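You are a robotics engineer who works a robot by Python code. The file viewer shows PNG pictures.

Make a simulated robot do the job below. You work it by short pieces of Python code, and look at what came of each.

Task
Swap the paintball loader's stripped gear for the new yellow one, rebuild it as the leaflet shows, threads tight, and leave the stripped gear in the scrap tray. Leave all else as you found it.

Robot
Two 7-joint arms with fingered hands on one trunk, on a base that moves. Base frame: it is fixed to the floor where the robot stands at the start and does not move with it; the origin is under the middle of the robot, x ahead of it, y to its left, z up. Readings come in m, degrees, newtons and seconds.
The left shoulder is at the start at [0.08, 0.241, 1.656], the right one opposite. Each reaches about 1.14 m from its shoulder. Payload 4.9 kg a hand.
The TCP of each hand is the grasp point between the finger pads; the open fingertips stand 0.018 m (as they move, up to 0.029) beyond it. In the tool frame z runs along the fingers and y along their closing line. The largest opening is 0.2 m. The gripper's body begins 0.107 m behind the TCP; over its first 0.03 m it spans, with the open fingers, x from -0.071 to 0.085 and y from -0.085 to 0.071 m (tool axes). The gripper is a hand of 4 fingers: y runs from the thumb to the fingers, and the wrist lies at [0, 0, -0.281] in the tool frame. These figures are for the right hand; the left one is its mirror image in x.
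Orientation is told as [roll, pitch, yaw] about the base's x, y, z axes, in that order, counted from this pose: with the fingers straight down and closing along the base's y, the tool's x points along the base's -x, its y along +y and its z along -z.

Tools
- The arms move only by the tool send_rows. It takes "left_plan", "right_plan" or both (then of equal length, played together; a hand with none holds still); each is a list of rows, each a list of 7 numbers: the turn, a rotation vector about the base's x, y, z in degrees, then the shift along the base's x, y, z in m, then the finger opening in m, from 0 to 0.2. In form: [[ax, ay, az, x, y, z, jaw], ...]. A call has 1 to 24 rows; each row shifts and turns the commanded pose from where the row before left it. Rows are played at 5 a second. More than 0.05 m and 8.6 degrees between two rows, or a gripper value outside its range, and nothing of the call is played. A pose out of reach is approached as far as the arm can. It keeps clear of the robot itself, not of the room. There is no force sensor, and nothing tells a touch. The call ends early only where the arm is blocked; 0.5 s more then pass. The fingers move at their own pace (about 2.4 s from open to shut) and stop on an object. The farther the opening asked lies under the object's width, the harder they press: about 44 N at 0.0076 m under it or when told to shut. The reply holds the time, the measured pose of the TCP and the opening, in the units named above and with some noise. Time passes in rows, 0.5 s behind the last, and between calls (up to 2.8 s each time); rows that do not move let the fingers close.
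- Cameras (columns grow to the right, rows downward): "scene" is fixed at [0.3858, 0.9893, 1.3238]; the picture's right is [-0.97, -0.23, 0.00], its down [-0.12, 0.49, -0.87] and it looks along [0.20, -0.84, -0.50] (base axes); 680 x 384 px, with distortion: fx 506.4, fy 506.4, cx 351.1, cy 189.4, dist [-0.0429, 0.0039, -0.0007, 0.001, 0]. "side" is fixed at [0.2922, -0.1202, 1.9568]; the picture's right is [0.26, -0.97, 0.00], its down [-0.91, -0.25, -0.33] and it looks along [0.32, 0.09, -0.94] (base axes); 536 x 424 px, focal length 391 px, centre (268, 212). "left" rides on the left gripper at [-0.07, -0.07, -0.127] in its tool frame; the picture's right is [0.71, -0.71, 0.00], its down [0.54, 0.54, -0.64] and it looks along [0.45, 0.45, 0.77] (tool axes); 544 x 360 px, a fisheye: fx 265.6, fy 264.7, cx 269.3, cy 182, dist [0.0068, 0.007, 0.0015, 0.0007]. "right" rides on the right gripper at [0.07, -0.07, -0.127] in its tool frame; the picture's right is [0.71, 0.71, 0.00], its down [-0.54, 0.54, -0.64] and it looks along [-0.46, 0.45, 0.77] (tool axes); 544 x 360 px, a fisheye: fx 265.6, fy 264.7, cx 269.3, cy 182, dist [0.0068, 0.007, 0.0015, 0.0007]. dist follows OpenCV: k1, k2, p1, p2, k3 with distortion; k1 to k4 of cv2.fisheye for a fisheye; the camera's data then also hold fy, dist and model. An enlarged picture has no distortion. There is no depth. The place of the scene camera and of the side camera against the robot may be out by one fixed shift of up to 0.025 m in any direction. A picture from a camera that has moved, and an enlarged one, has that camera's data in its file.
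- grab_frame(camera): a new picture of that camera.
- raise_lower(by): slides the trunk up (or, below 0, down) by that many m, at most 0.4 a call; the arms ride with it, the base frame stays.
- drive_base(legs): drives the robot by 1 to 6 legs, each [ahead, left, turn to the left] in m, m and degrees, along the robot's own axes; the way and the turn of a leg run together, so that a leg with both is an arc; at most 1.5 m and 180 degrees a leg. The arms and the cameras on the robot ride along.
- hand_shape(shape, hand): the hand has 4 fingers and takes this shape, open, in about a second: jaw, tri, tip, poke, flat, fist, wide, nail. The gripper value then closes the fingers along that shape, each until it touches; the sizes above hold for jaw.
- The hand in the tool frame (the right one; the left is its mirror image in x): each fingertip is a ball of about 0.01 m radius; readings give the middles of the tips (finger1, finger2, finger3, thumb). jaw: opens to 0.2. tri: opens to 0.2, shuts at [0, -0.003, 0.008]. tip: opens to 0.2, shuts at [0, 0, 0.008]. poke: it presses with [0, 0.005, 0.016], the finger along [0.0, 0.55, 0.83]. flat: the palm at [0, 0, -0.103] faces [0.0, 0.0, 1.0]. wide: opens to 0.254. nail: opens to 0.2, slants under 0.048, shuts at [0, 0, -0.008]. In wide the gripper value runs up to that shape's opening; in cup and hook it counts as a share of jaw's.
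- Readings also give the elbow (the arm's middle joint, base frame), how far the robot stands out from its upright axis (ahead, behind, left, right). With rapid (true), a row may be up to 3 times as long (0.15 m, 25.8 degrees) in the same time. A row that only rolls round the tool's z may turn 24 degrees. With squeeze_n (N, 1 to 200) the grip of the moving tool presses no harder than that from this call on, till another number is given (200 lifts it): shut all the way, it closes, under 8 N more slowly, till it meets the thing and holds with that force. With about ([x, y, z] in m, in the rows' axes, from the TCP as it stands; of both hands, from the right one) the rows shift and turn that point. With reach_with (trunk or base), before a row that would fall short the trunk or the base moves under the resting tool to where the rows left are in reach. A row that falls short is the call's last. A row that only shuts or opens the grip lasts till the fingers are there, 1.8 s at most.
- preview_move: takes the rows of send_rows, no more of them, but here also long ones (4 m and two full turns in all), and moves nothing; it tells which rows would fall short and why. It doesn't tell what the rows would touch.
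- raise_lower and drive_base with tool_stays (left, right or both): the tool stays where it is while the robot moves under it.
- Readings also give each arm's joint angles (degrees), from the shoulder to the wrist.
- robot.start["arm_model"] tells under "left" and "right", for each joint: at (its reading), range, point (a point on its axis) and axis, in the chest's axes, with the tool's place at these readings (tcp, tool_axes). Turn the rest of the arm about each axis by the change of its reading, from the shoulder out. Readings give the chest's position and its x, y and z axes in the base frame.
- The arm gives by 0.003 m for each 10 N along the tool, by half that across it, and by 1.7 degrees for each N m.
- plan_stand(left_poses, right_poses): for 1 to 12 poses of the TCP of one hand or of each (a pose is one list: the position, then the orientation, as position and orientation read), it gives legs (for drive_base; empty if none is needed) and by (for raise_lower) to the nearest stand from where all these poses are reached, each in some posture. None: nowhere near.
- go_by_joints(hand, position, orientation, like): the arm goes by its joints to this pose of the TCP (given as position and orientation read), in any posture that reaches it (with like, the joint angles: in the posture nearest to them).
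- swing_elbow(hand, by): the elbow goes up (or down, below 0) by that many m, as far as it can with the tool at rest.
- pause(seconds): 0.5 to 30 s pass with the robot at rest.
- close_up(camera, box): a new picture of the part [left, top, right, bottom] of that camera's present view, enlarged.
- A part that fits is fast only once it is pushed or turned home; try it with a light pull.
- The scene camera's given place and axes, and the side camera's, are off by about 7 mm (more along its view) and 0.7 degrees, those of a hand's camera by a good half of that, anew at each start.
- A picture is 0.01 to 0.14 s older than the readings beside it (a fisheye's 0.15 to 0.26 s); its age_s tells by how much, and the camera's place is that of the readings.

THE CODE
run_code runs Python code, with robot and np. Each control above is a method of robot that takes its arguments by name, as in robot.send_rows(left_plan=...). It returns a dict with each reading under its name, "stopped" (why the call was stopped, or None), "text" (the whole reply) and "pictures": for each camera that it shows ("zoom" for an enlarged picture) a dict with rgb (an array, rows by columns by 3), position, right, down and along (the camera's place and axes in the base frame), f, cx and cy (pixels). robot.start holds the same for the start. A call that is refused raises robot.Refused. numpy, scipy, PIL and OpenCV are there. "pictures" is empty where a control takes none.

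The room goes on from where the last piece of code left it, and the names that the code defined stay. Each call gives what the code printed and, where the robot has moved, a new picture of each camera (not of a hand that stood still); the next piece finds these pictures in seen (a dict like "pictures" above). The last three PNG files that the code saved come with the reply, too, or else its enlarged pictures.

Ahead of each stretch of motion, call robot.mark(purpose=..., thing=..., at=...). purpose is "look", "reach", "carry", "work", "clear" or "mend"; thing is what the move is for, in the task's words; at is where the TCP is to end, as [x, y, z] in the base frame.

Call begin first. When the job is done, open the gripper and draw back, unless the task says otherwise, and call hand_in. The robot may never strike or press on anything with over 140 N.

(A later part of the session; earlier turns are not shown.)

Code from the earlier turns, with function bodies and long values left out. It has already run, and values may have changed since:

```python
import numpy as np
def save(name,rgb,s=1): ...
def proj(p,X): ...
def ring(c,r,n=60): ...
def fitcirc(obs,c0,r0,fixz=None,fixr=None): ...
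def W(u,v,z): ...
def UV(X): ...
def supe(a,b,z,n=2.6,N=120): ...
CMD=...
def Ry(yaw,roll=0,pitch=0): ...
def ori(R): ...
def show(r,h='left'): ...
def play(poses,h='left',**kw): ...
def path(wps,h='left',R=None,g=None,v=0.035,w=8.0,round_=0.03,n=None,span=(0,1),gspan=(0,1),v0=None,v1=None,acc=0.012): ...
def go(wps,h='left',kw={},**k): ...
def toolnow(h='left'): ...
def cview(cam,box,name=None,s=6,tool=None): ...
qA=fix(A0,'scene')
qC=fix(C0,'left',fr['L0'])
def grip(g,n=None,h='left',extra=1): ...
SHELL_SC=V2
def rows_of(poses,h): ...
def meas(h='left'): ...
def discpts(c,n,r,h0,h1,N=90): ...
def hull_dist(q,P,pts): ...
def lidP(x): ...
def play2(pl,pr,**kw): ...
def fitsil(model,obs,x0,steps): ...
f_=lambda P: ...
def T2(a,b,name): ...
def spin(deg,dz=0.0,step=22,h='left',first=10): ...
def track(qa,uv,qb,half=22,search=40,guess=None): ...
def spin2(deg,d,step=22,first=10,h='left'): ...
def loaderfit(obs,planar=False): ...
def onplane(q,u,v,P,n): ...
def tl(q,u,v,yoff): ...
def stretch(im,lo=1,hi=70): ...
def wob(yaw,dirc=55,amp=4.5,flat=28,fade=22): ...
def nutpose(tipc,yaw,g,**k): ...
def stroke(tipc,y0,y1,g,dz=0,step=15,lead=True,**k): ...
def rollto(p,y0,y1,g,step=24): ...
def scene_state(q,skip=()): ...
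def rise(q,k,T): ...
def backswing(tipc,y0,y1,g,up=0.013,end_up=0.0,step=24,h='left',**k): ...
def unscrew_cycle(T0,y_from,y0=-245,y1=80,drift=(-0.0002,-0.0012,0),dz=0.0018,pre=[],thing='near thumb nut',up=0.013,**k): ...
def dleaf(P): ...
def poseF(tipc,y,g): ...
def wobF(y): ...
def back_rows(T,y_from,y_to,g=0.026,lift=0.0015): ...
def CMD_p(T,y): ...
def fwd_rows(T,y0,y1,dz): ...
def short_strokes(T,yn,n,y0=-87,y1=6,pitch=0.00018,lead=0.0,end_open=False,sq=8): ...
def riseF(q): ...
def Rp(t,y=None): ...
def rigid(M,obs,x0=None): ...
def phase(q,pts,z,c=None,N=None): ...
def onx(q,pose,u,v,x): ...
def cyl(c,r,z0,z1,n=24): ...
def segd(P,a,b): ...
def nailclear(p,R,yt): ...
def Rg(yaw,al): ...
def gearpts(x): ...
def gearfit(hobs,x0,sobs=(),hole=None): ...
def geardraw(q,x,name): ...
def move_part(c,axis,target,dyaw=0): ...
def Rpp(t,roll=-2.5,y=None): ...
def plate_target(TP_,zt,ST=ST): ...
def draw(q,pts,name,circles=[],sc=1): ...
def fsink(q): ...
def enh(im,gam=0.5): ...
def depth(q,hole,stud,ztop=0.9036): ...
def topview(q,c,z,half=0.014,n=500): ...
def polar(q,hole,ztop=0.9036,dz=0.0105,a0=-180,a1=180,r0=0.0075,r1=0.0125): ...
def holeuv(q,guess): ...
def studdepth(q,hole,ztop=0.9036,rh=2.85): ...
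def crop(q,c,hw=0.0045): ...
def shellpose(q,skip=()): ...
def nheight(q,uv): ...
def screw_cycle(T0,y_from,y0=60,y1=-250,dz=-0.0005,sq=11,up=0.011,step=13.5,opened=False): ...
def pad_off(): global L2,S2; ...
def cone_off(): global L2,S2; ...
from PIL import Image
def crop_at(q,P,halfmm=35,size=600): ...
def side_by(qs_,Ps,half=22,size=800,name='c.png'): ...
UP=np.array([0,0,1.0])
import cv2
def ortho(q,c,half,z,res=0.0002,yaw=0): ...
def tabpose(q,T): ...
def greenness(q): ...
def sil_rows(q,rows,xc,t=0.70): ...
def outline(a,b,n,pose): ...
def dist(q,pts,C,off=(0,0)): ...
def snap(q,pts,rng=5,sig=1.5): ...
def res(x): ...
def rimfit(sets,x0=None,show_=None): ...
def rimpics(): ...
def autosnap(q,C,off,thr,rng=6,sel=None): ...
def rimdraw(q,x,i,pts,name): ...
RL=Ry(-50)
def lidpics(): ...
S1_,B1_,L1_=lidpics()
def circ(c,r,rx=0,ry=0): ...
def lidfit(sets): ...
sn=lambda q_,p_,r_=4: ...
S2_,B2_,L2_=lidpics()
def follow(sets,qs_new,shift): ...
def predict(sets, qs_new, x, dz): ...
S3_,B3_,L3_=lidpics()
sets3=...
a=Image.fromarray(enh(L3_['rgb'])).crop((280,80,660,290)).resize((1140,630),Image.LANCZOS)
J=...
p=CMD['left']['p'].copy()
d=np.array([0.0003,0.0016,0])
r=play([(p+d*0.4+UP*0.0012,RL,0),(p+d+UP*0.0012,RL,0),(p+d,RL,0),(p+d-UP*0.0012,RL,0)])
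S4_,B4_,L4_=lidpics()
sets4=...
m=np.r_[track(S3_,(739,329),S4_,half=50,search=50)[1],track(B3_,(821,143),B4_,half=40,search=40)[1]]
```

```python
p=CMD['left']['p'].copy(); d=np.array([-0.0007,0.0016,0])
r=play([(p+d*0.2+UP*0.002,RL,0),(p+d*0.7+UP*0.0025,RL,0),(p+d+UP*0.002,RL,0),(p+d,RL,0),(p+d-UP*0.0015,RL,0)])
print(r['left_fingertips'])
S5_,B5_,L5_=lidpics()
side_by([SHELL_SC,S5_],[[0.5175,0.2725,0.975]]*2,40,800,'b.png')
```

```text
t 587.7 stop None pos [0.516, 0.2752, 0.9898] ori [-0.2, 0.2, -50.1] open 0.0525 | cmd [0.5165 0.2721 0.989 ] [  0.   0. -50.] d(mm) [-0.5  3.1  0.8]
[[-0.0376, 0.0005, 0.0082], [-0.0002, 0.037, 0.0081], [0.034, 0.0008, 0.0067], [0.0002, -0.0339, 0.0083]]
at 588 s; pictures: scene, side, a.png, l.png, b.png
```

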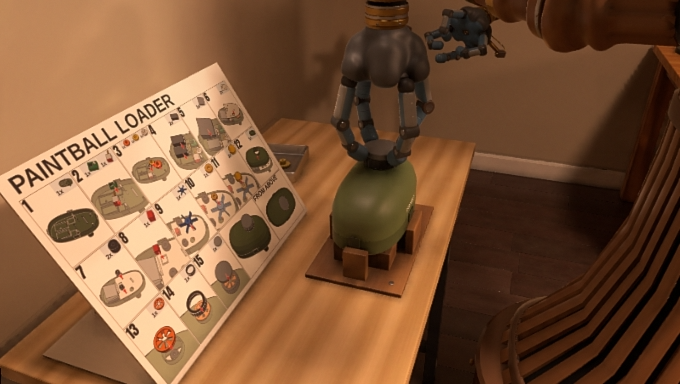

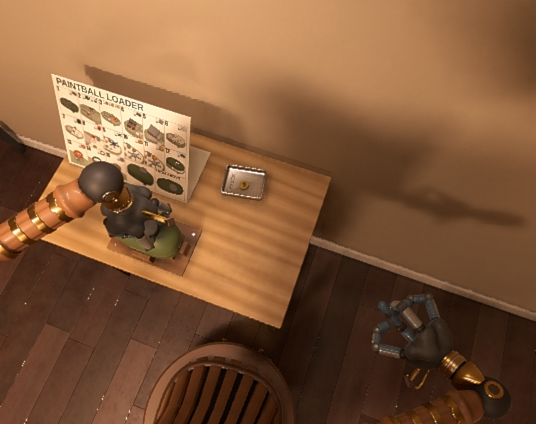

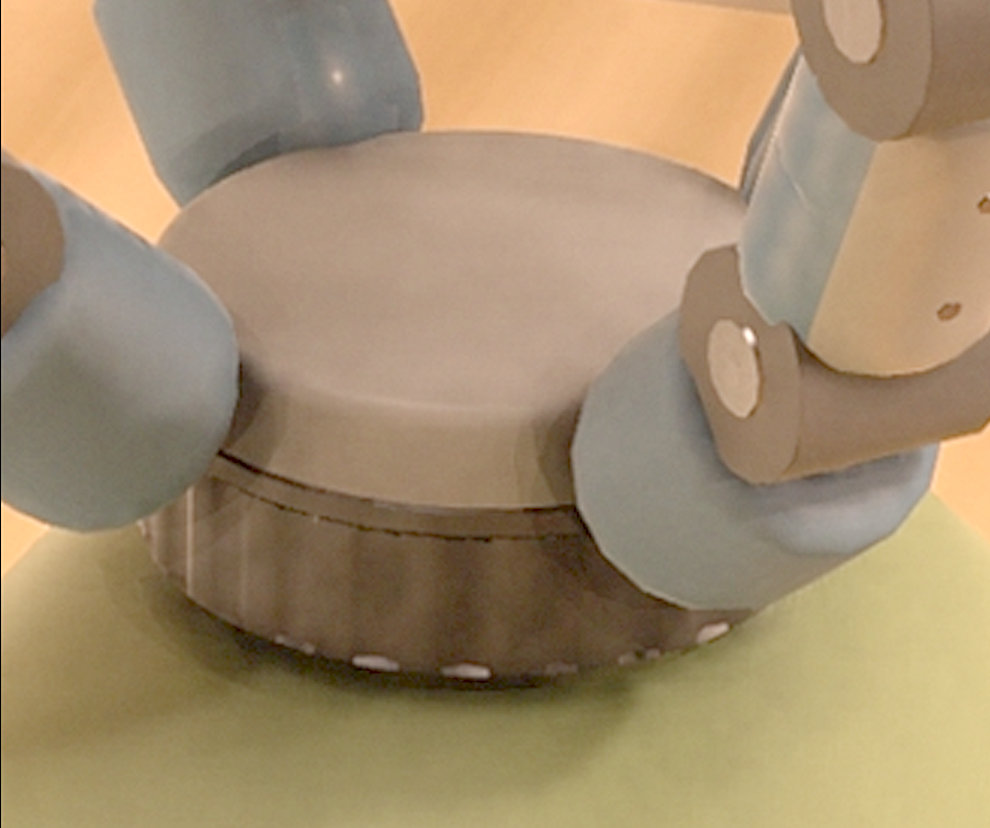

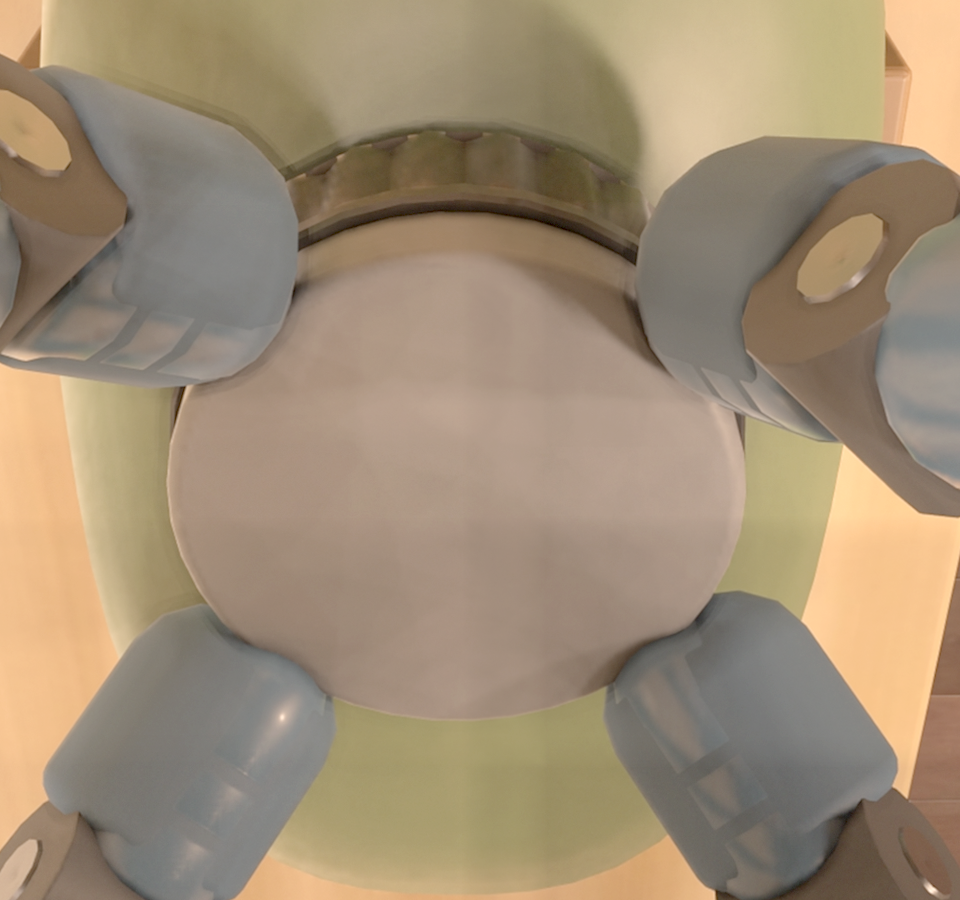

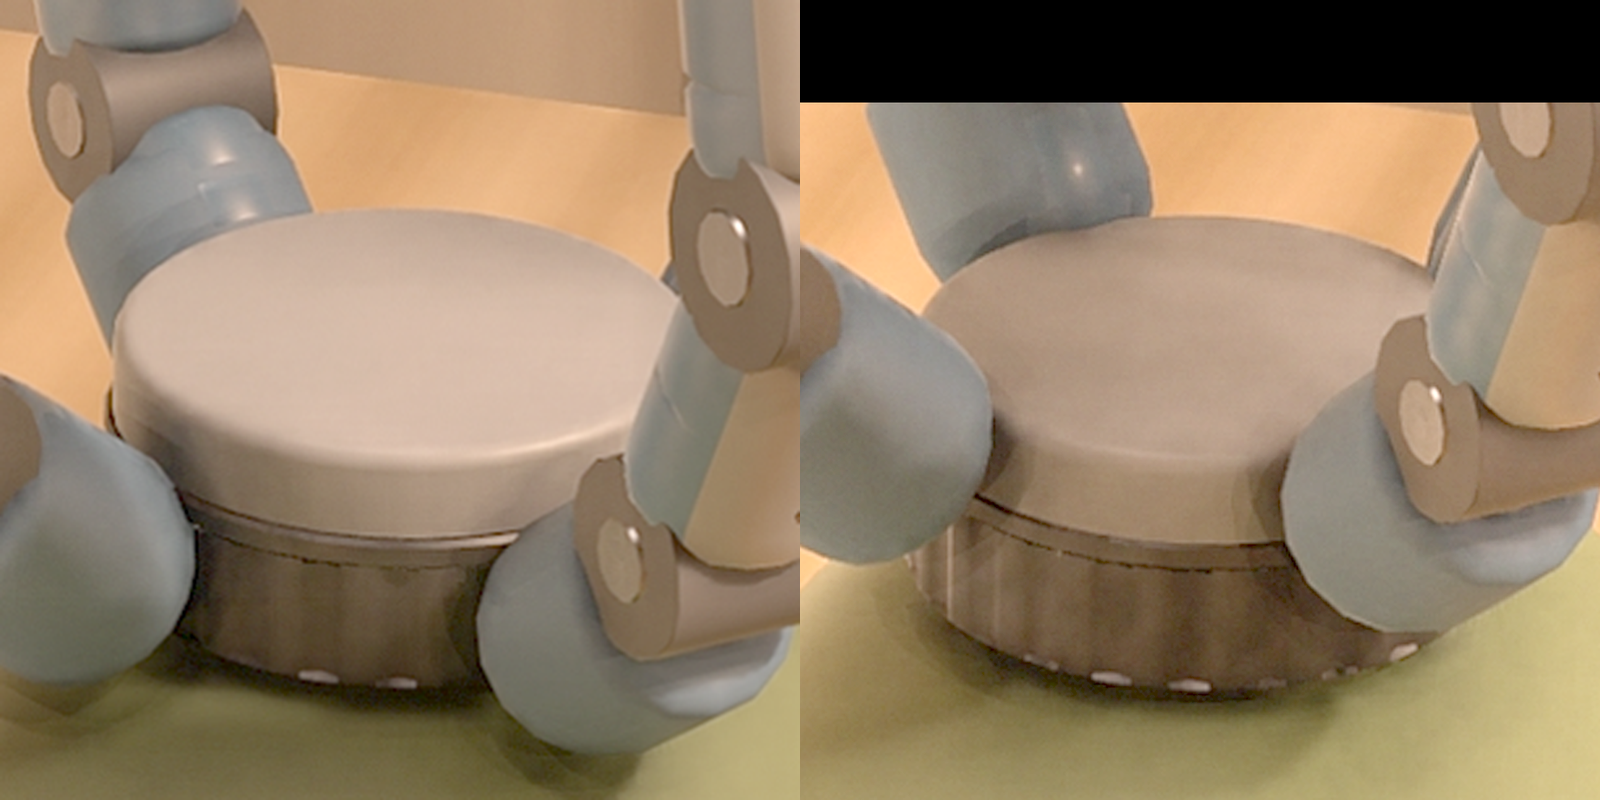

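```python
p=CMD['left']['p'].copy(); d=np.array([0.0003,-0.0006,0])
robot.mark(purpose='work',thing='lid',at=[float(p[0]),float(p[1]),float(p[2]+0.0065)])
r=play([(p+d*0.5+UP*0.003,RL,0),(p+d+UP*0.005,RL,0),(p+d+UP*0.0065,RL,0)])
print(r['left_fingertips'])
S6_,B6_,L6_=lidpics()
side_by([S5_,S6_],[[0.5175,0.2725,0.975]]*2,40,800,'b.png')
print('collar',track(S5_,(420,665),S6_,half=70,search=40)[1:],'lid',track(S5_,(560,140),S6_,half=60,search=40)[1:],'finger',track(S5_,(735,368),S6_,half=50,search=50)[1:])
```

```text
t 588.7 stop None pos [0.5155, 0.2751, 0.9926] ori [-0.1, 0.2, -50.0] open 0.0514 | cmd [0.5168 0.2715 0.9955] [  0.   0. -50.] d(mm) [-1.3  3.6 -2.9]
[[-0.0376, 0.0005, 0.0082], [-0.0002, 0.037, 0.0081], [0.0341, 0.0003, 0.0084], [0.0002, -0.0339, 0.0083]]
collar (array([-0.0716,  3.6617], dtype=float32), 0.9) lid (array([  7.3131, -12.1111], dtype=float32), 0.89) finger (array([  1.7006, -28.0478], dtype=float32), 0.93)
at 589 s; pictures: scene, side, a.png, l.png, b.png
```

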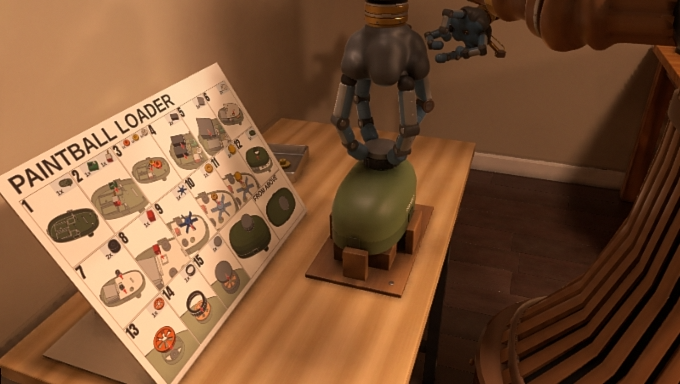

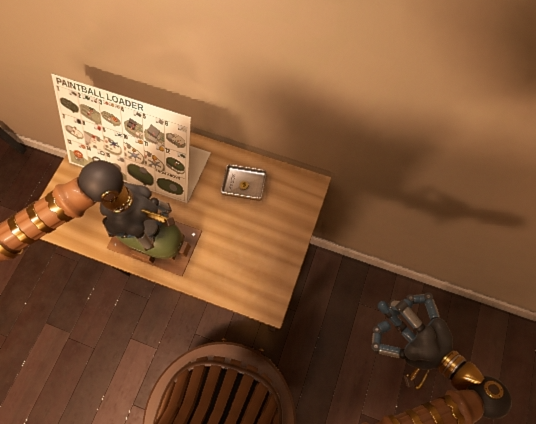

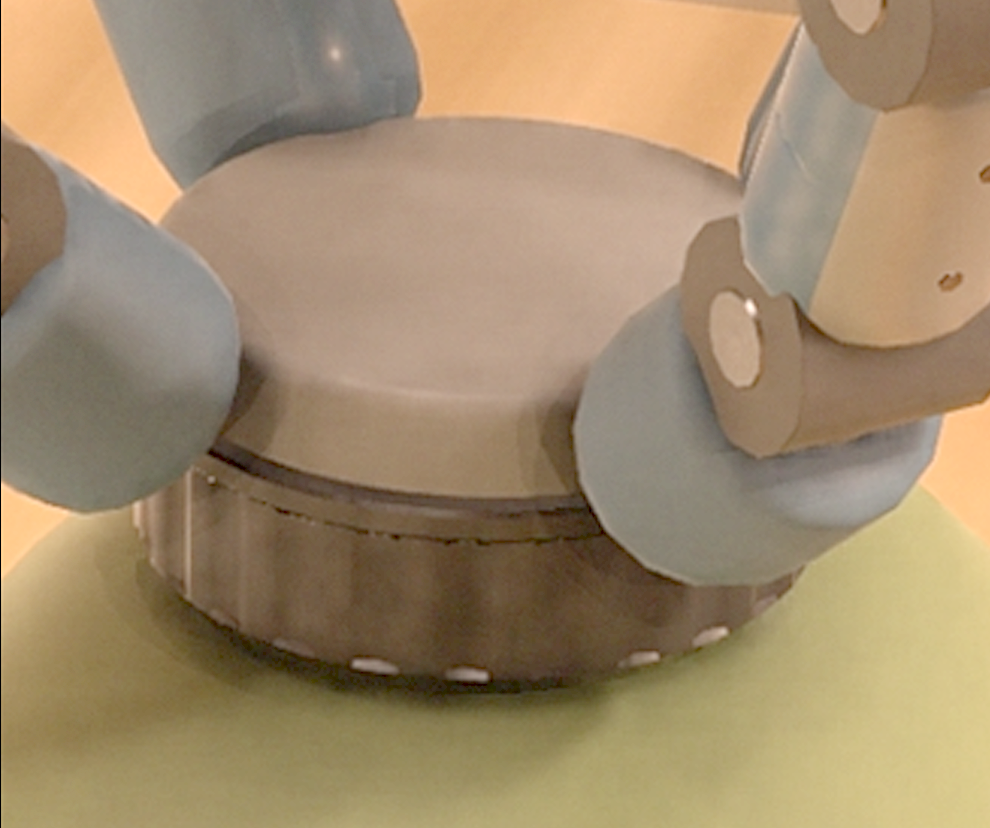

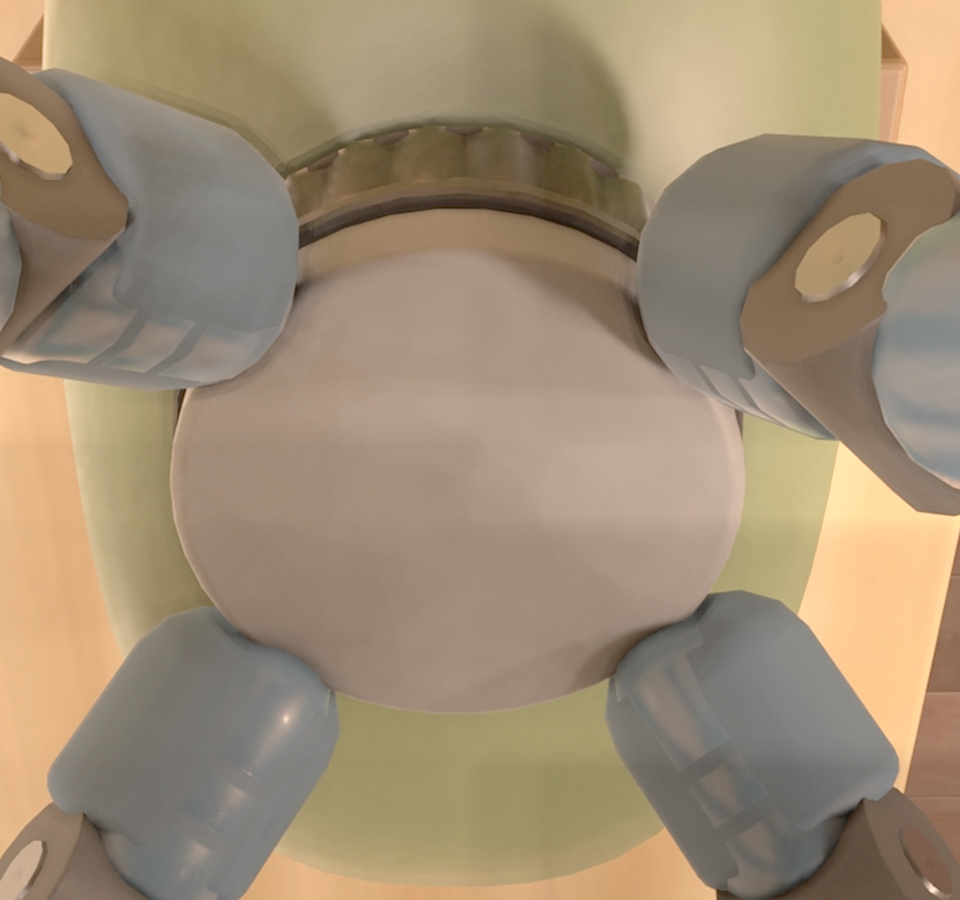

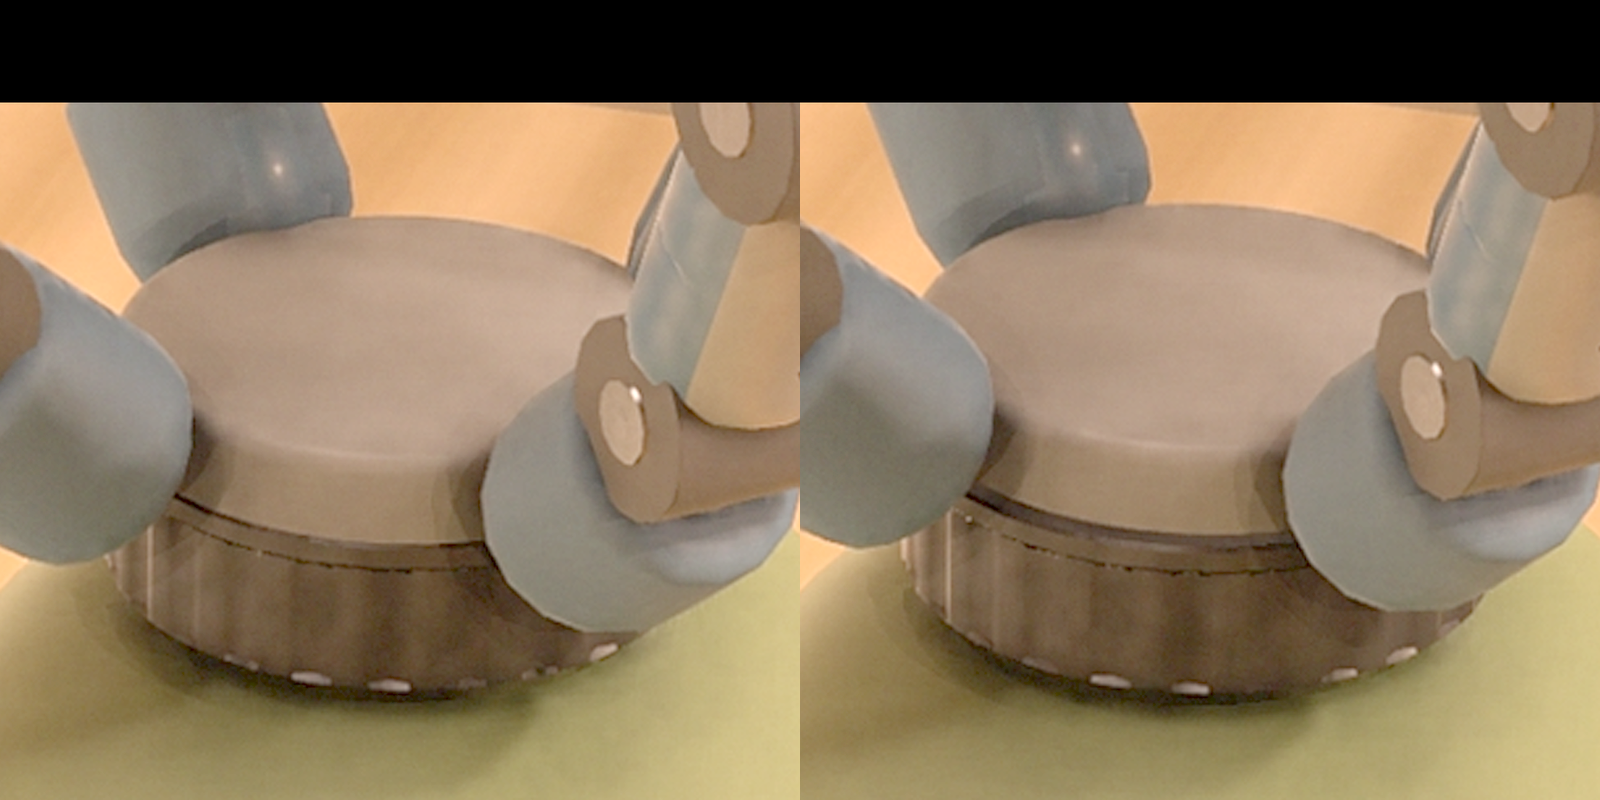

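```python
p=CMD['left']['p'].copy()
robot.mark(purpose='work',thing='lid',at=[0.5185,0.2705,0.997])
p1=p-UP*0.003
hp=np.array([0.5186,0.2703,1.016])
r=play([(p-UP*0.002,RL,0),(p1,RL,0),(p1,RL,0.068),(p1+UP*0.010,RL,0.068),(hp+UP*0.002,RL,0.062),(hp+UP*0.002,RL,0.0)])
print(r['left_fingertips'])
S7_,B7_,L7_=lidpics()
side_by([SHELL_SC,S7_],[[0.5175,0.2725,0.975]]*2,40,900,'b.png')
```

```text
t 593.5 stop None pos [0.5181, 0.2729, 1.0156] ori [-0.1, 0.2, -50.0] open 0.0 | cmd [0.5186 0.2703 1.018 ] [  0.   0. -50.] d(mm) [-0.5  2.6 -2.4]
[[-0.0121, 0.0009, 0.0107], [0.0007, 0.0102, 0.0107], [0.0135, 0.0005, 0.0111], [-0.0001, -0.0095, 0.0104]]
at 594 s; pictures: scene, left, side, a.png, l.png, b.png
```

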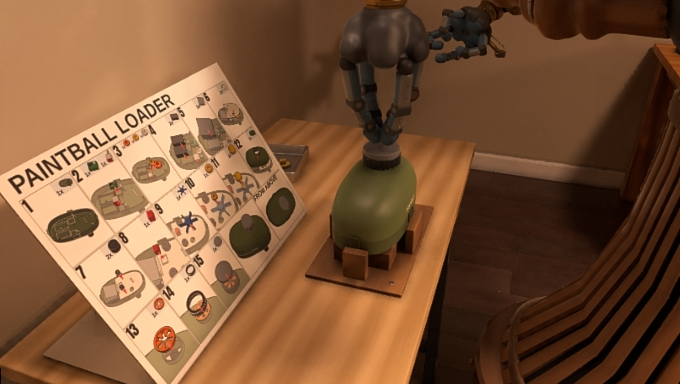

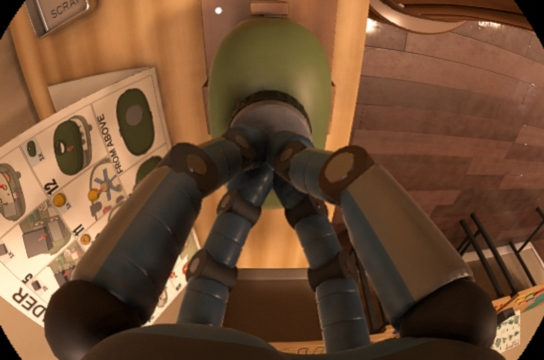

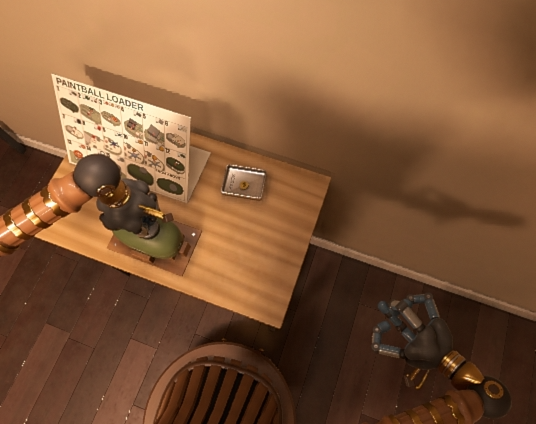

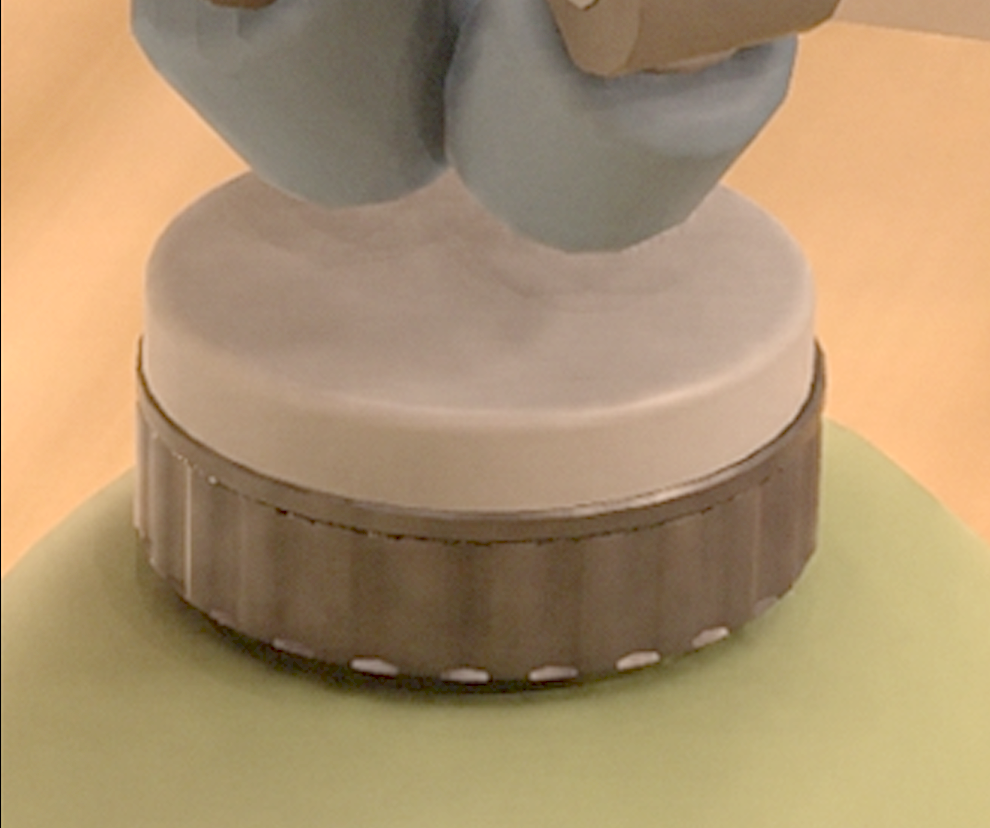

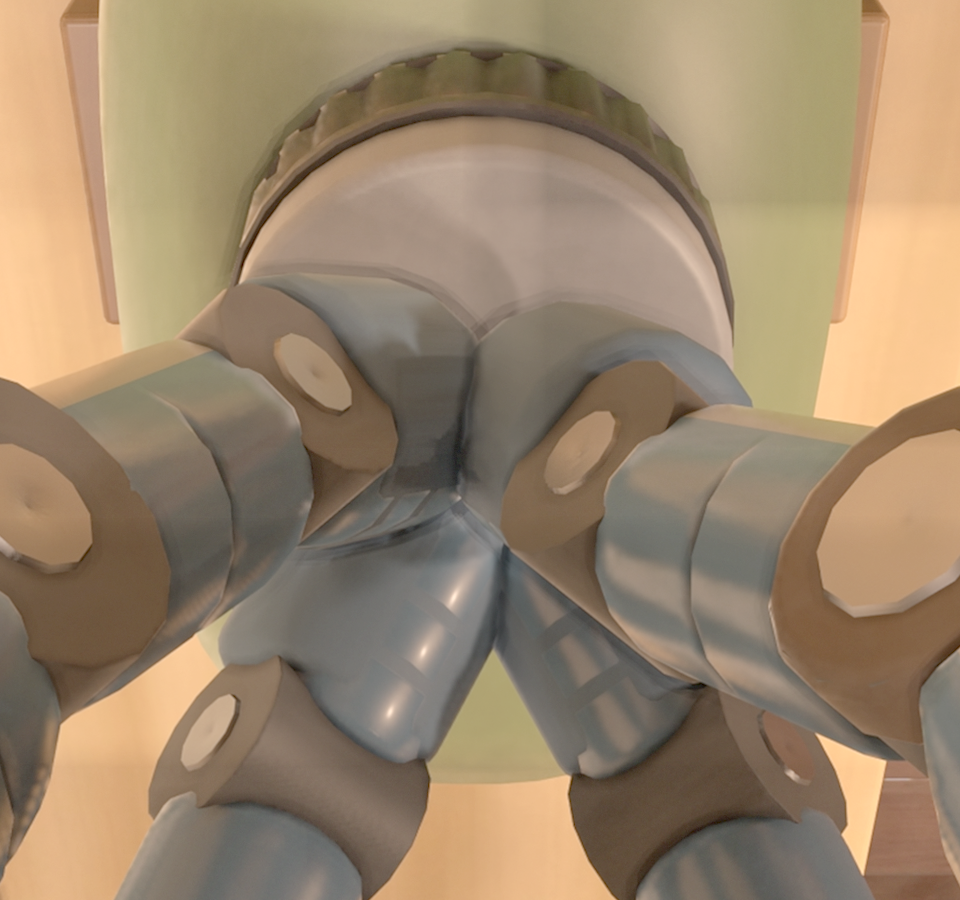

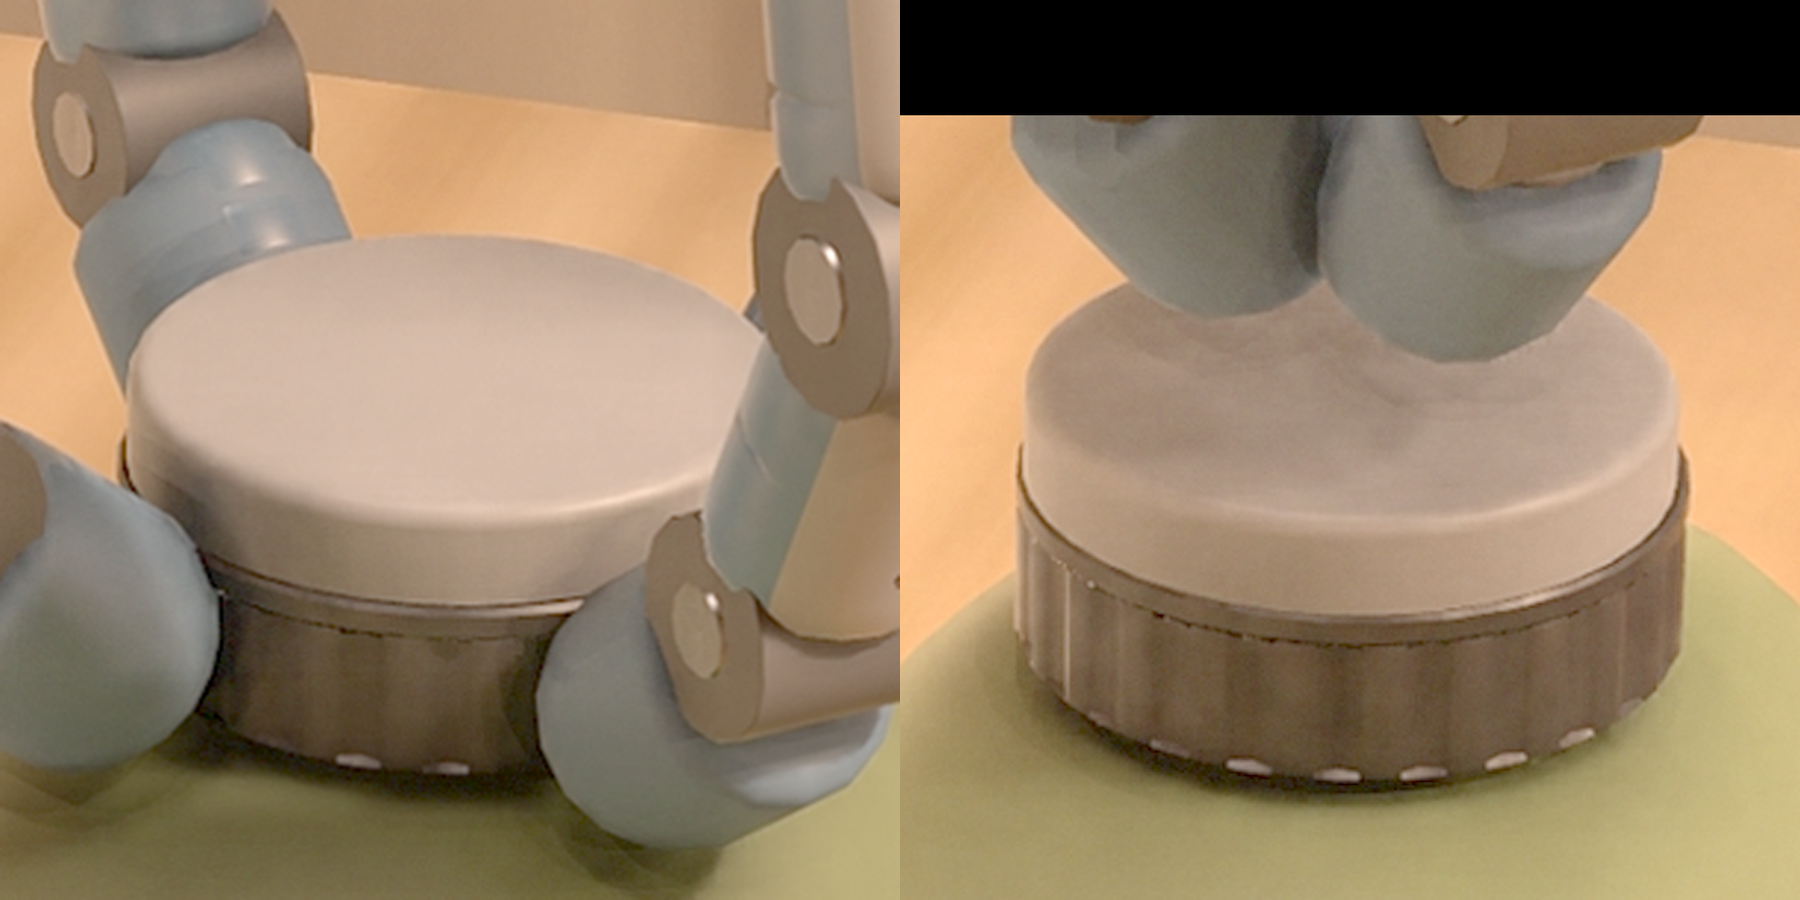

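```python
p=CMD['left']['p'].copy()
r=play([(p-UP*z,RL,0) for z in(0.006,0.0105,0.014,0.017,0.0195)])
print(r['left_fingertips'])
S8_=cview('scene',[355,132,410,178],'a.png',18)
p2=CMD['left']['p'].copy()
r=play([(p2+UP*z,RL,0) for z in(0.005,0.012,0.017)])
S9_=cview('scene',[355,132,410,178],None,18)
side_by([SHELL_SC,S7_,S9_],[[0.5175,0.285,0.972]]*3,22,660,'b.png')
for S_ in(S8_,S9_): print('collar',track(S7_,(420,665),S_,half=70,search=40)[1:],'lid',track(S7_,(175,330),S_,half=50,search=40)[1:],track(S7_,(740,380),S_,half=60,search=40)[1:])
```

```text
t 595.1 stop None pos [0.5178, 0.2732, 1.004] ori [-0.1, -0.4, -50.0] open 0.0 | cmd [0.5186 0.2703 0.9985] [  0.   0. -50.] d(mm) [-0.8  2.9  5.5]
[[-0.0104, 0.0011, 0.0097], [0.0013, 0.0083, 0.0097], [0.0135, -0.0009, 0.0086], [-0.0004, -0.0094, 0.0085]]
t 596.2 stop None pos [0.5166, 0.2736, 1.0128] ori [-0.2, 0.2, -50.0] open 0.0 | cmd [0.5186 0.2703 1.0155] [  0.   0. -50.] d(mm) [-2.   3.3 -2.7]
collar (array([0.319 , 0.1308], dtype=float32), 0.94) lid (array([ 0.3852, -0.0622], dtype=float32), 0.95) (array([ 0.8287, -1.1517], dtype=float32), 0.95)
collar (array([0.1667, 0.3636], dtype=float32), 0.95) lid (array([0.4356, 0.0959], dtype=float32), 0.96) (array([-0.2392,  0.7211], dtype=float32), 0.95)
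at 596 s; pictures: scene, left, side, a.png, b.png
```

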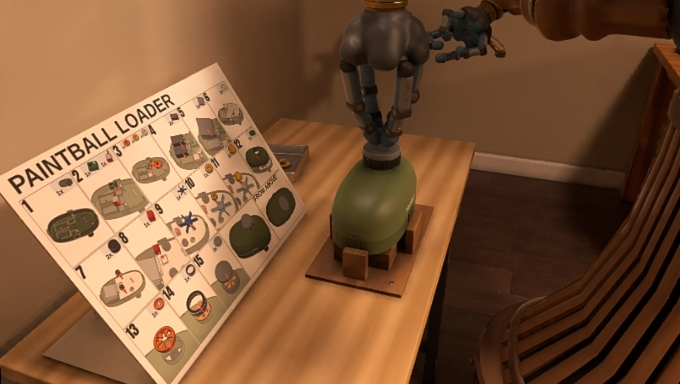

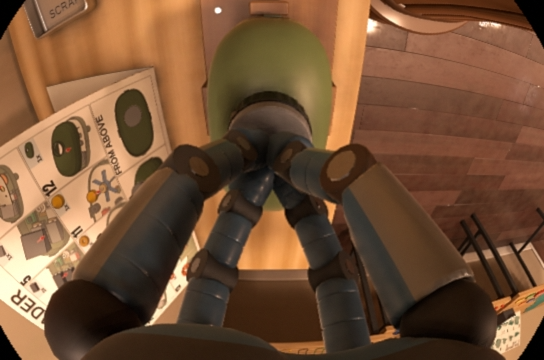

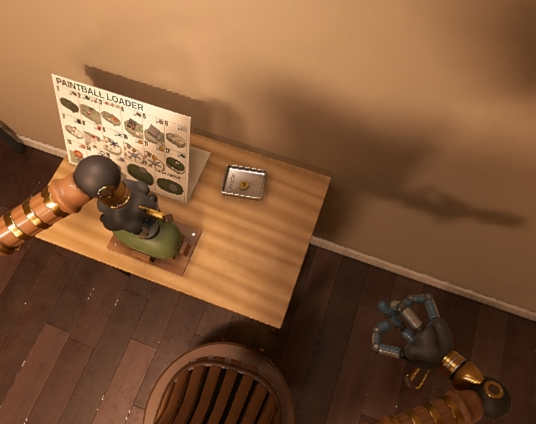

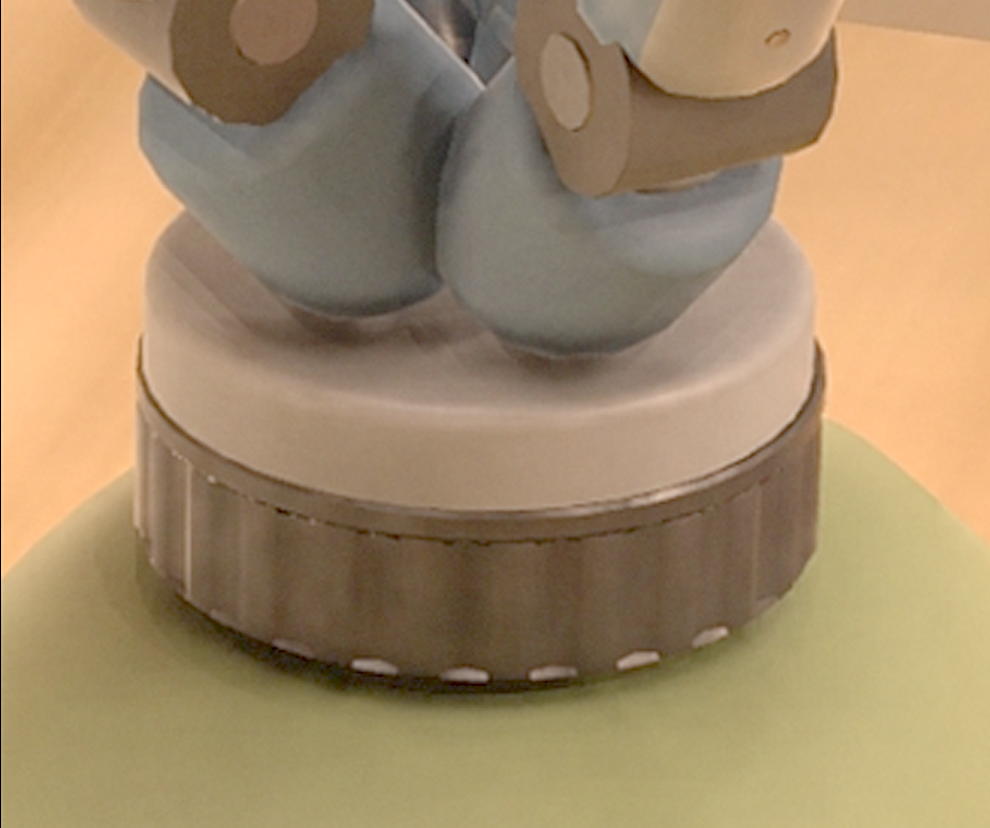

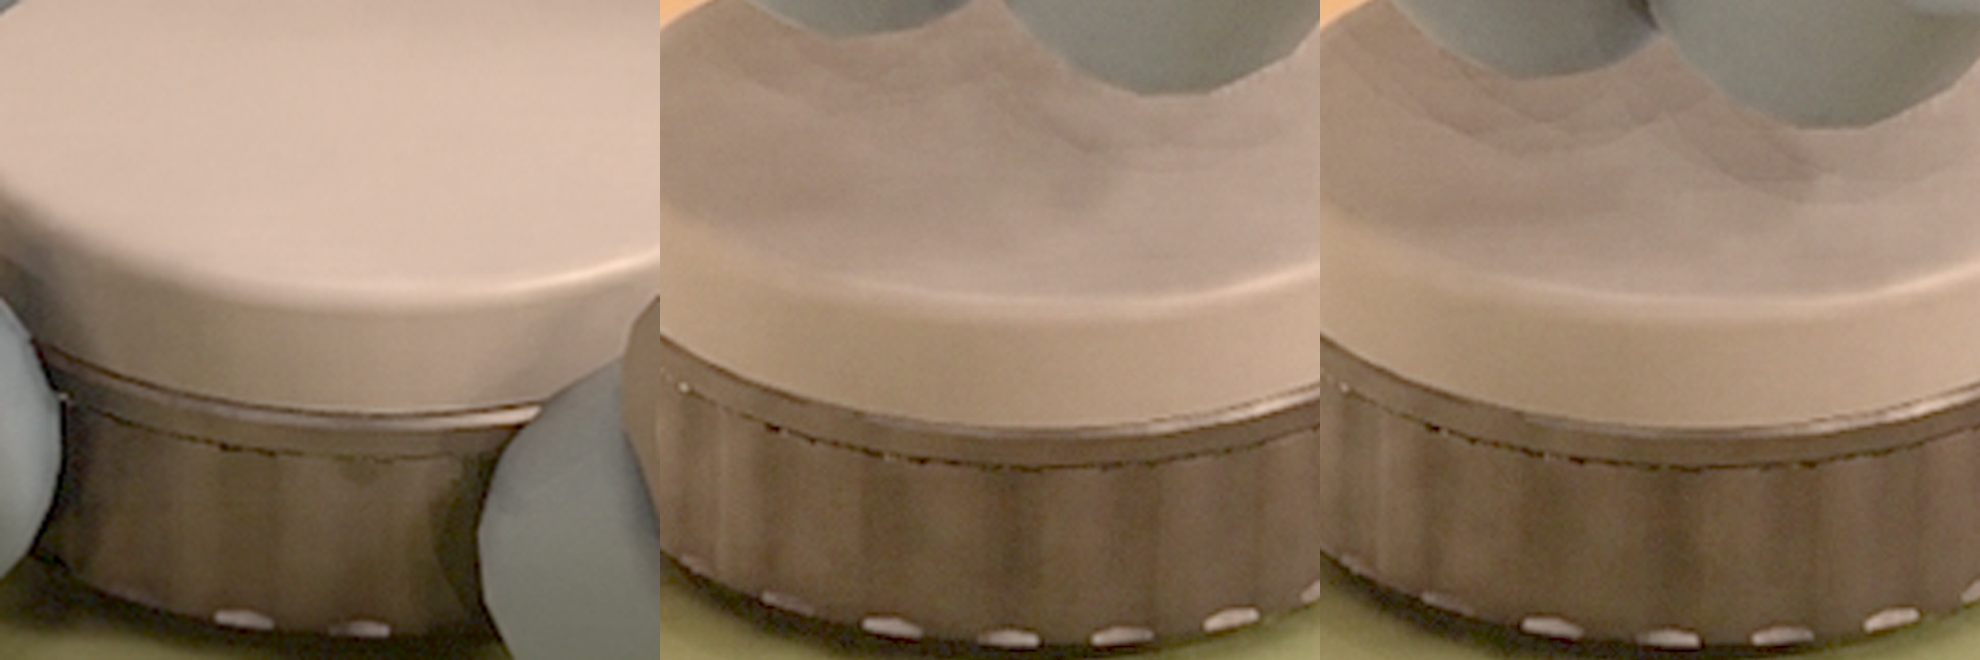

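```python
side_by([qA,S9_],[[0.5175,0.2725,0.972]]*2,36,950,'b.png')
print(qA['f'],S9_['f'],SHELL_SC['f'])
a=crop_at(qC,[0.5175,0.2725,0.975],45,900); a.save('c.png')
```

```text
3038.3999999999996 9115.199999999999 3038.3999999999996
at 596 s; pictures: b.png, c.png
```

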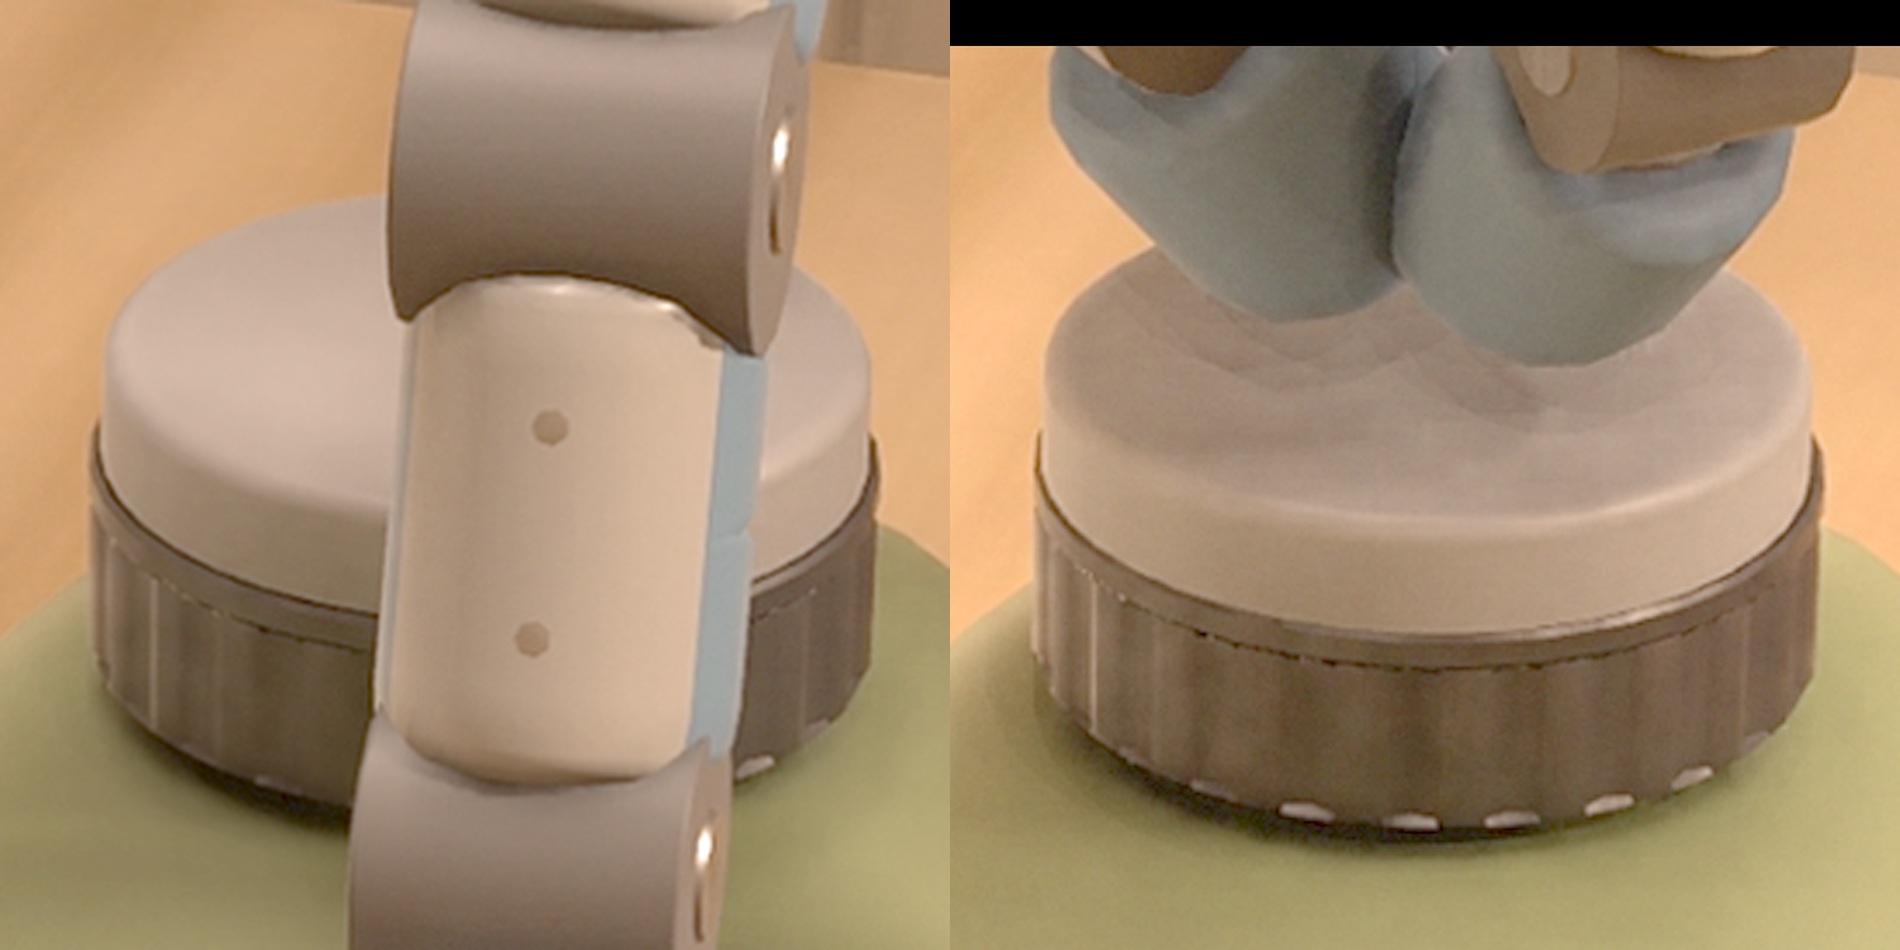

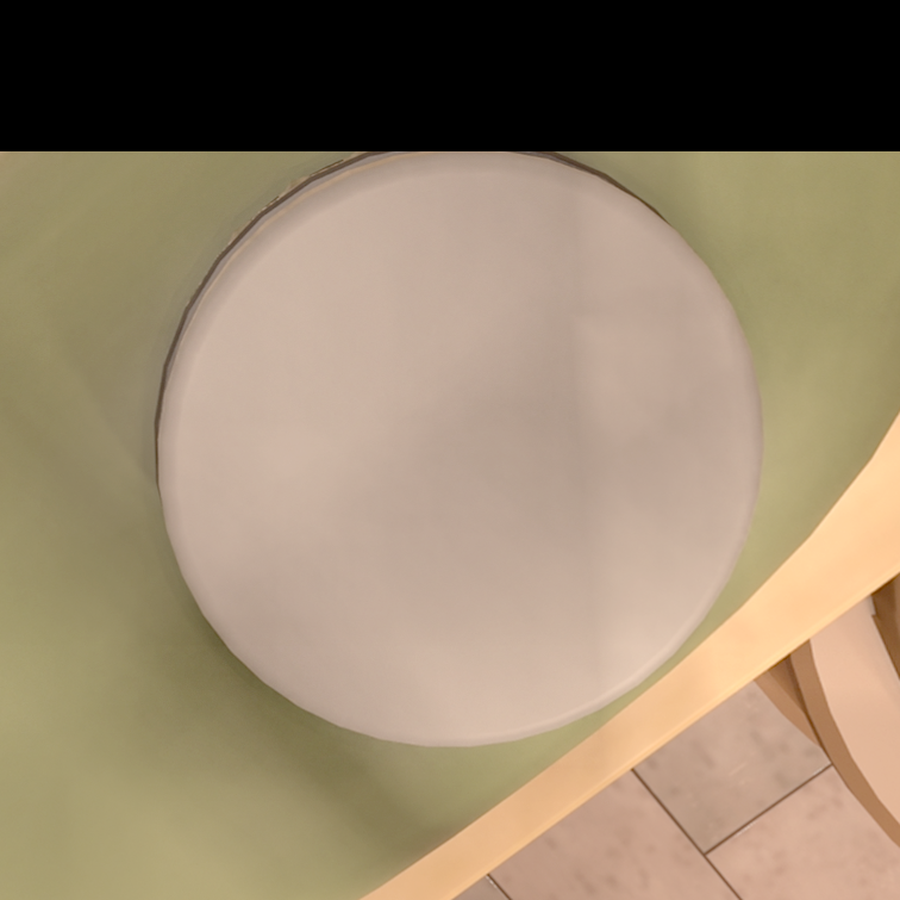

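```python
def strip(q_,P,hw=22,hh=7,size=1500):
    uv=proj(q_,np.array(P)); d=np.dot(np.array(P)-q_['position'],q_['along']); s=q_['f']/d/1000
    M=np.array([[2*hw*s/size,0,uv[0]-hw*s],[0,2*hw*s/size,uv[1]-hh*s]])
    return cv2.warpAffine(q_['rgb'],M,(size,int(size*hh/hw)),flags=cv2.INTER_CUBIC|cv2.WARP_INVERSE_MAP)
ims=[enh(strip(q_,[0.5235,0.300,0.9745],20,4.5,1500)) for q_ in(qA,SHELL_SC,S5_,S7_,S9_)]
Image.fromarray(np.vstack(ims)).save('b.png')
```

```text
at 596 s; pictures: b.png
```

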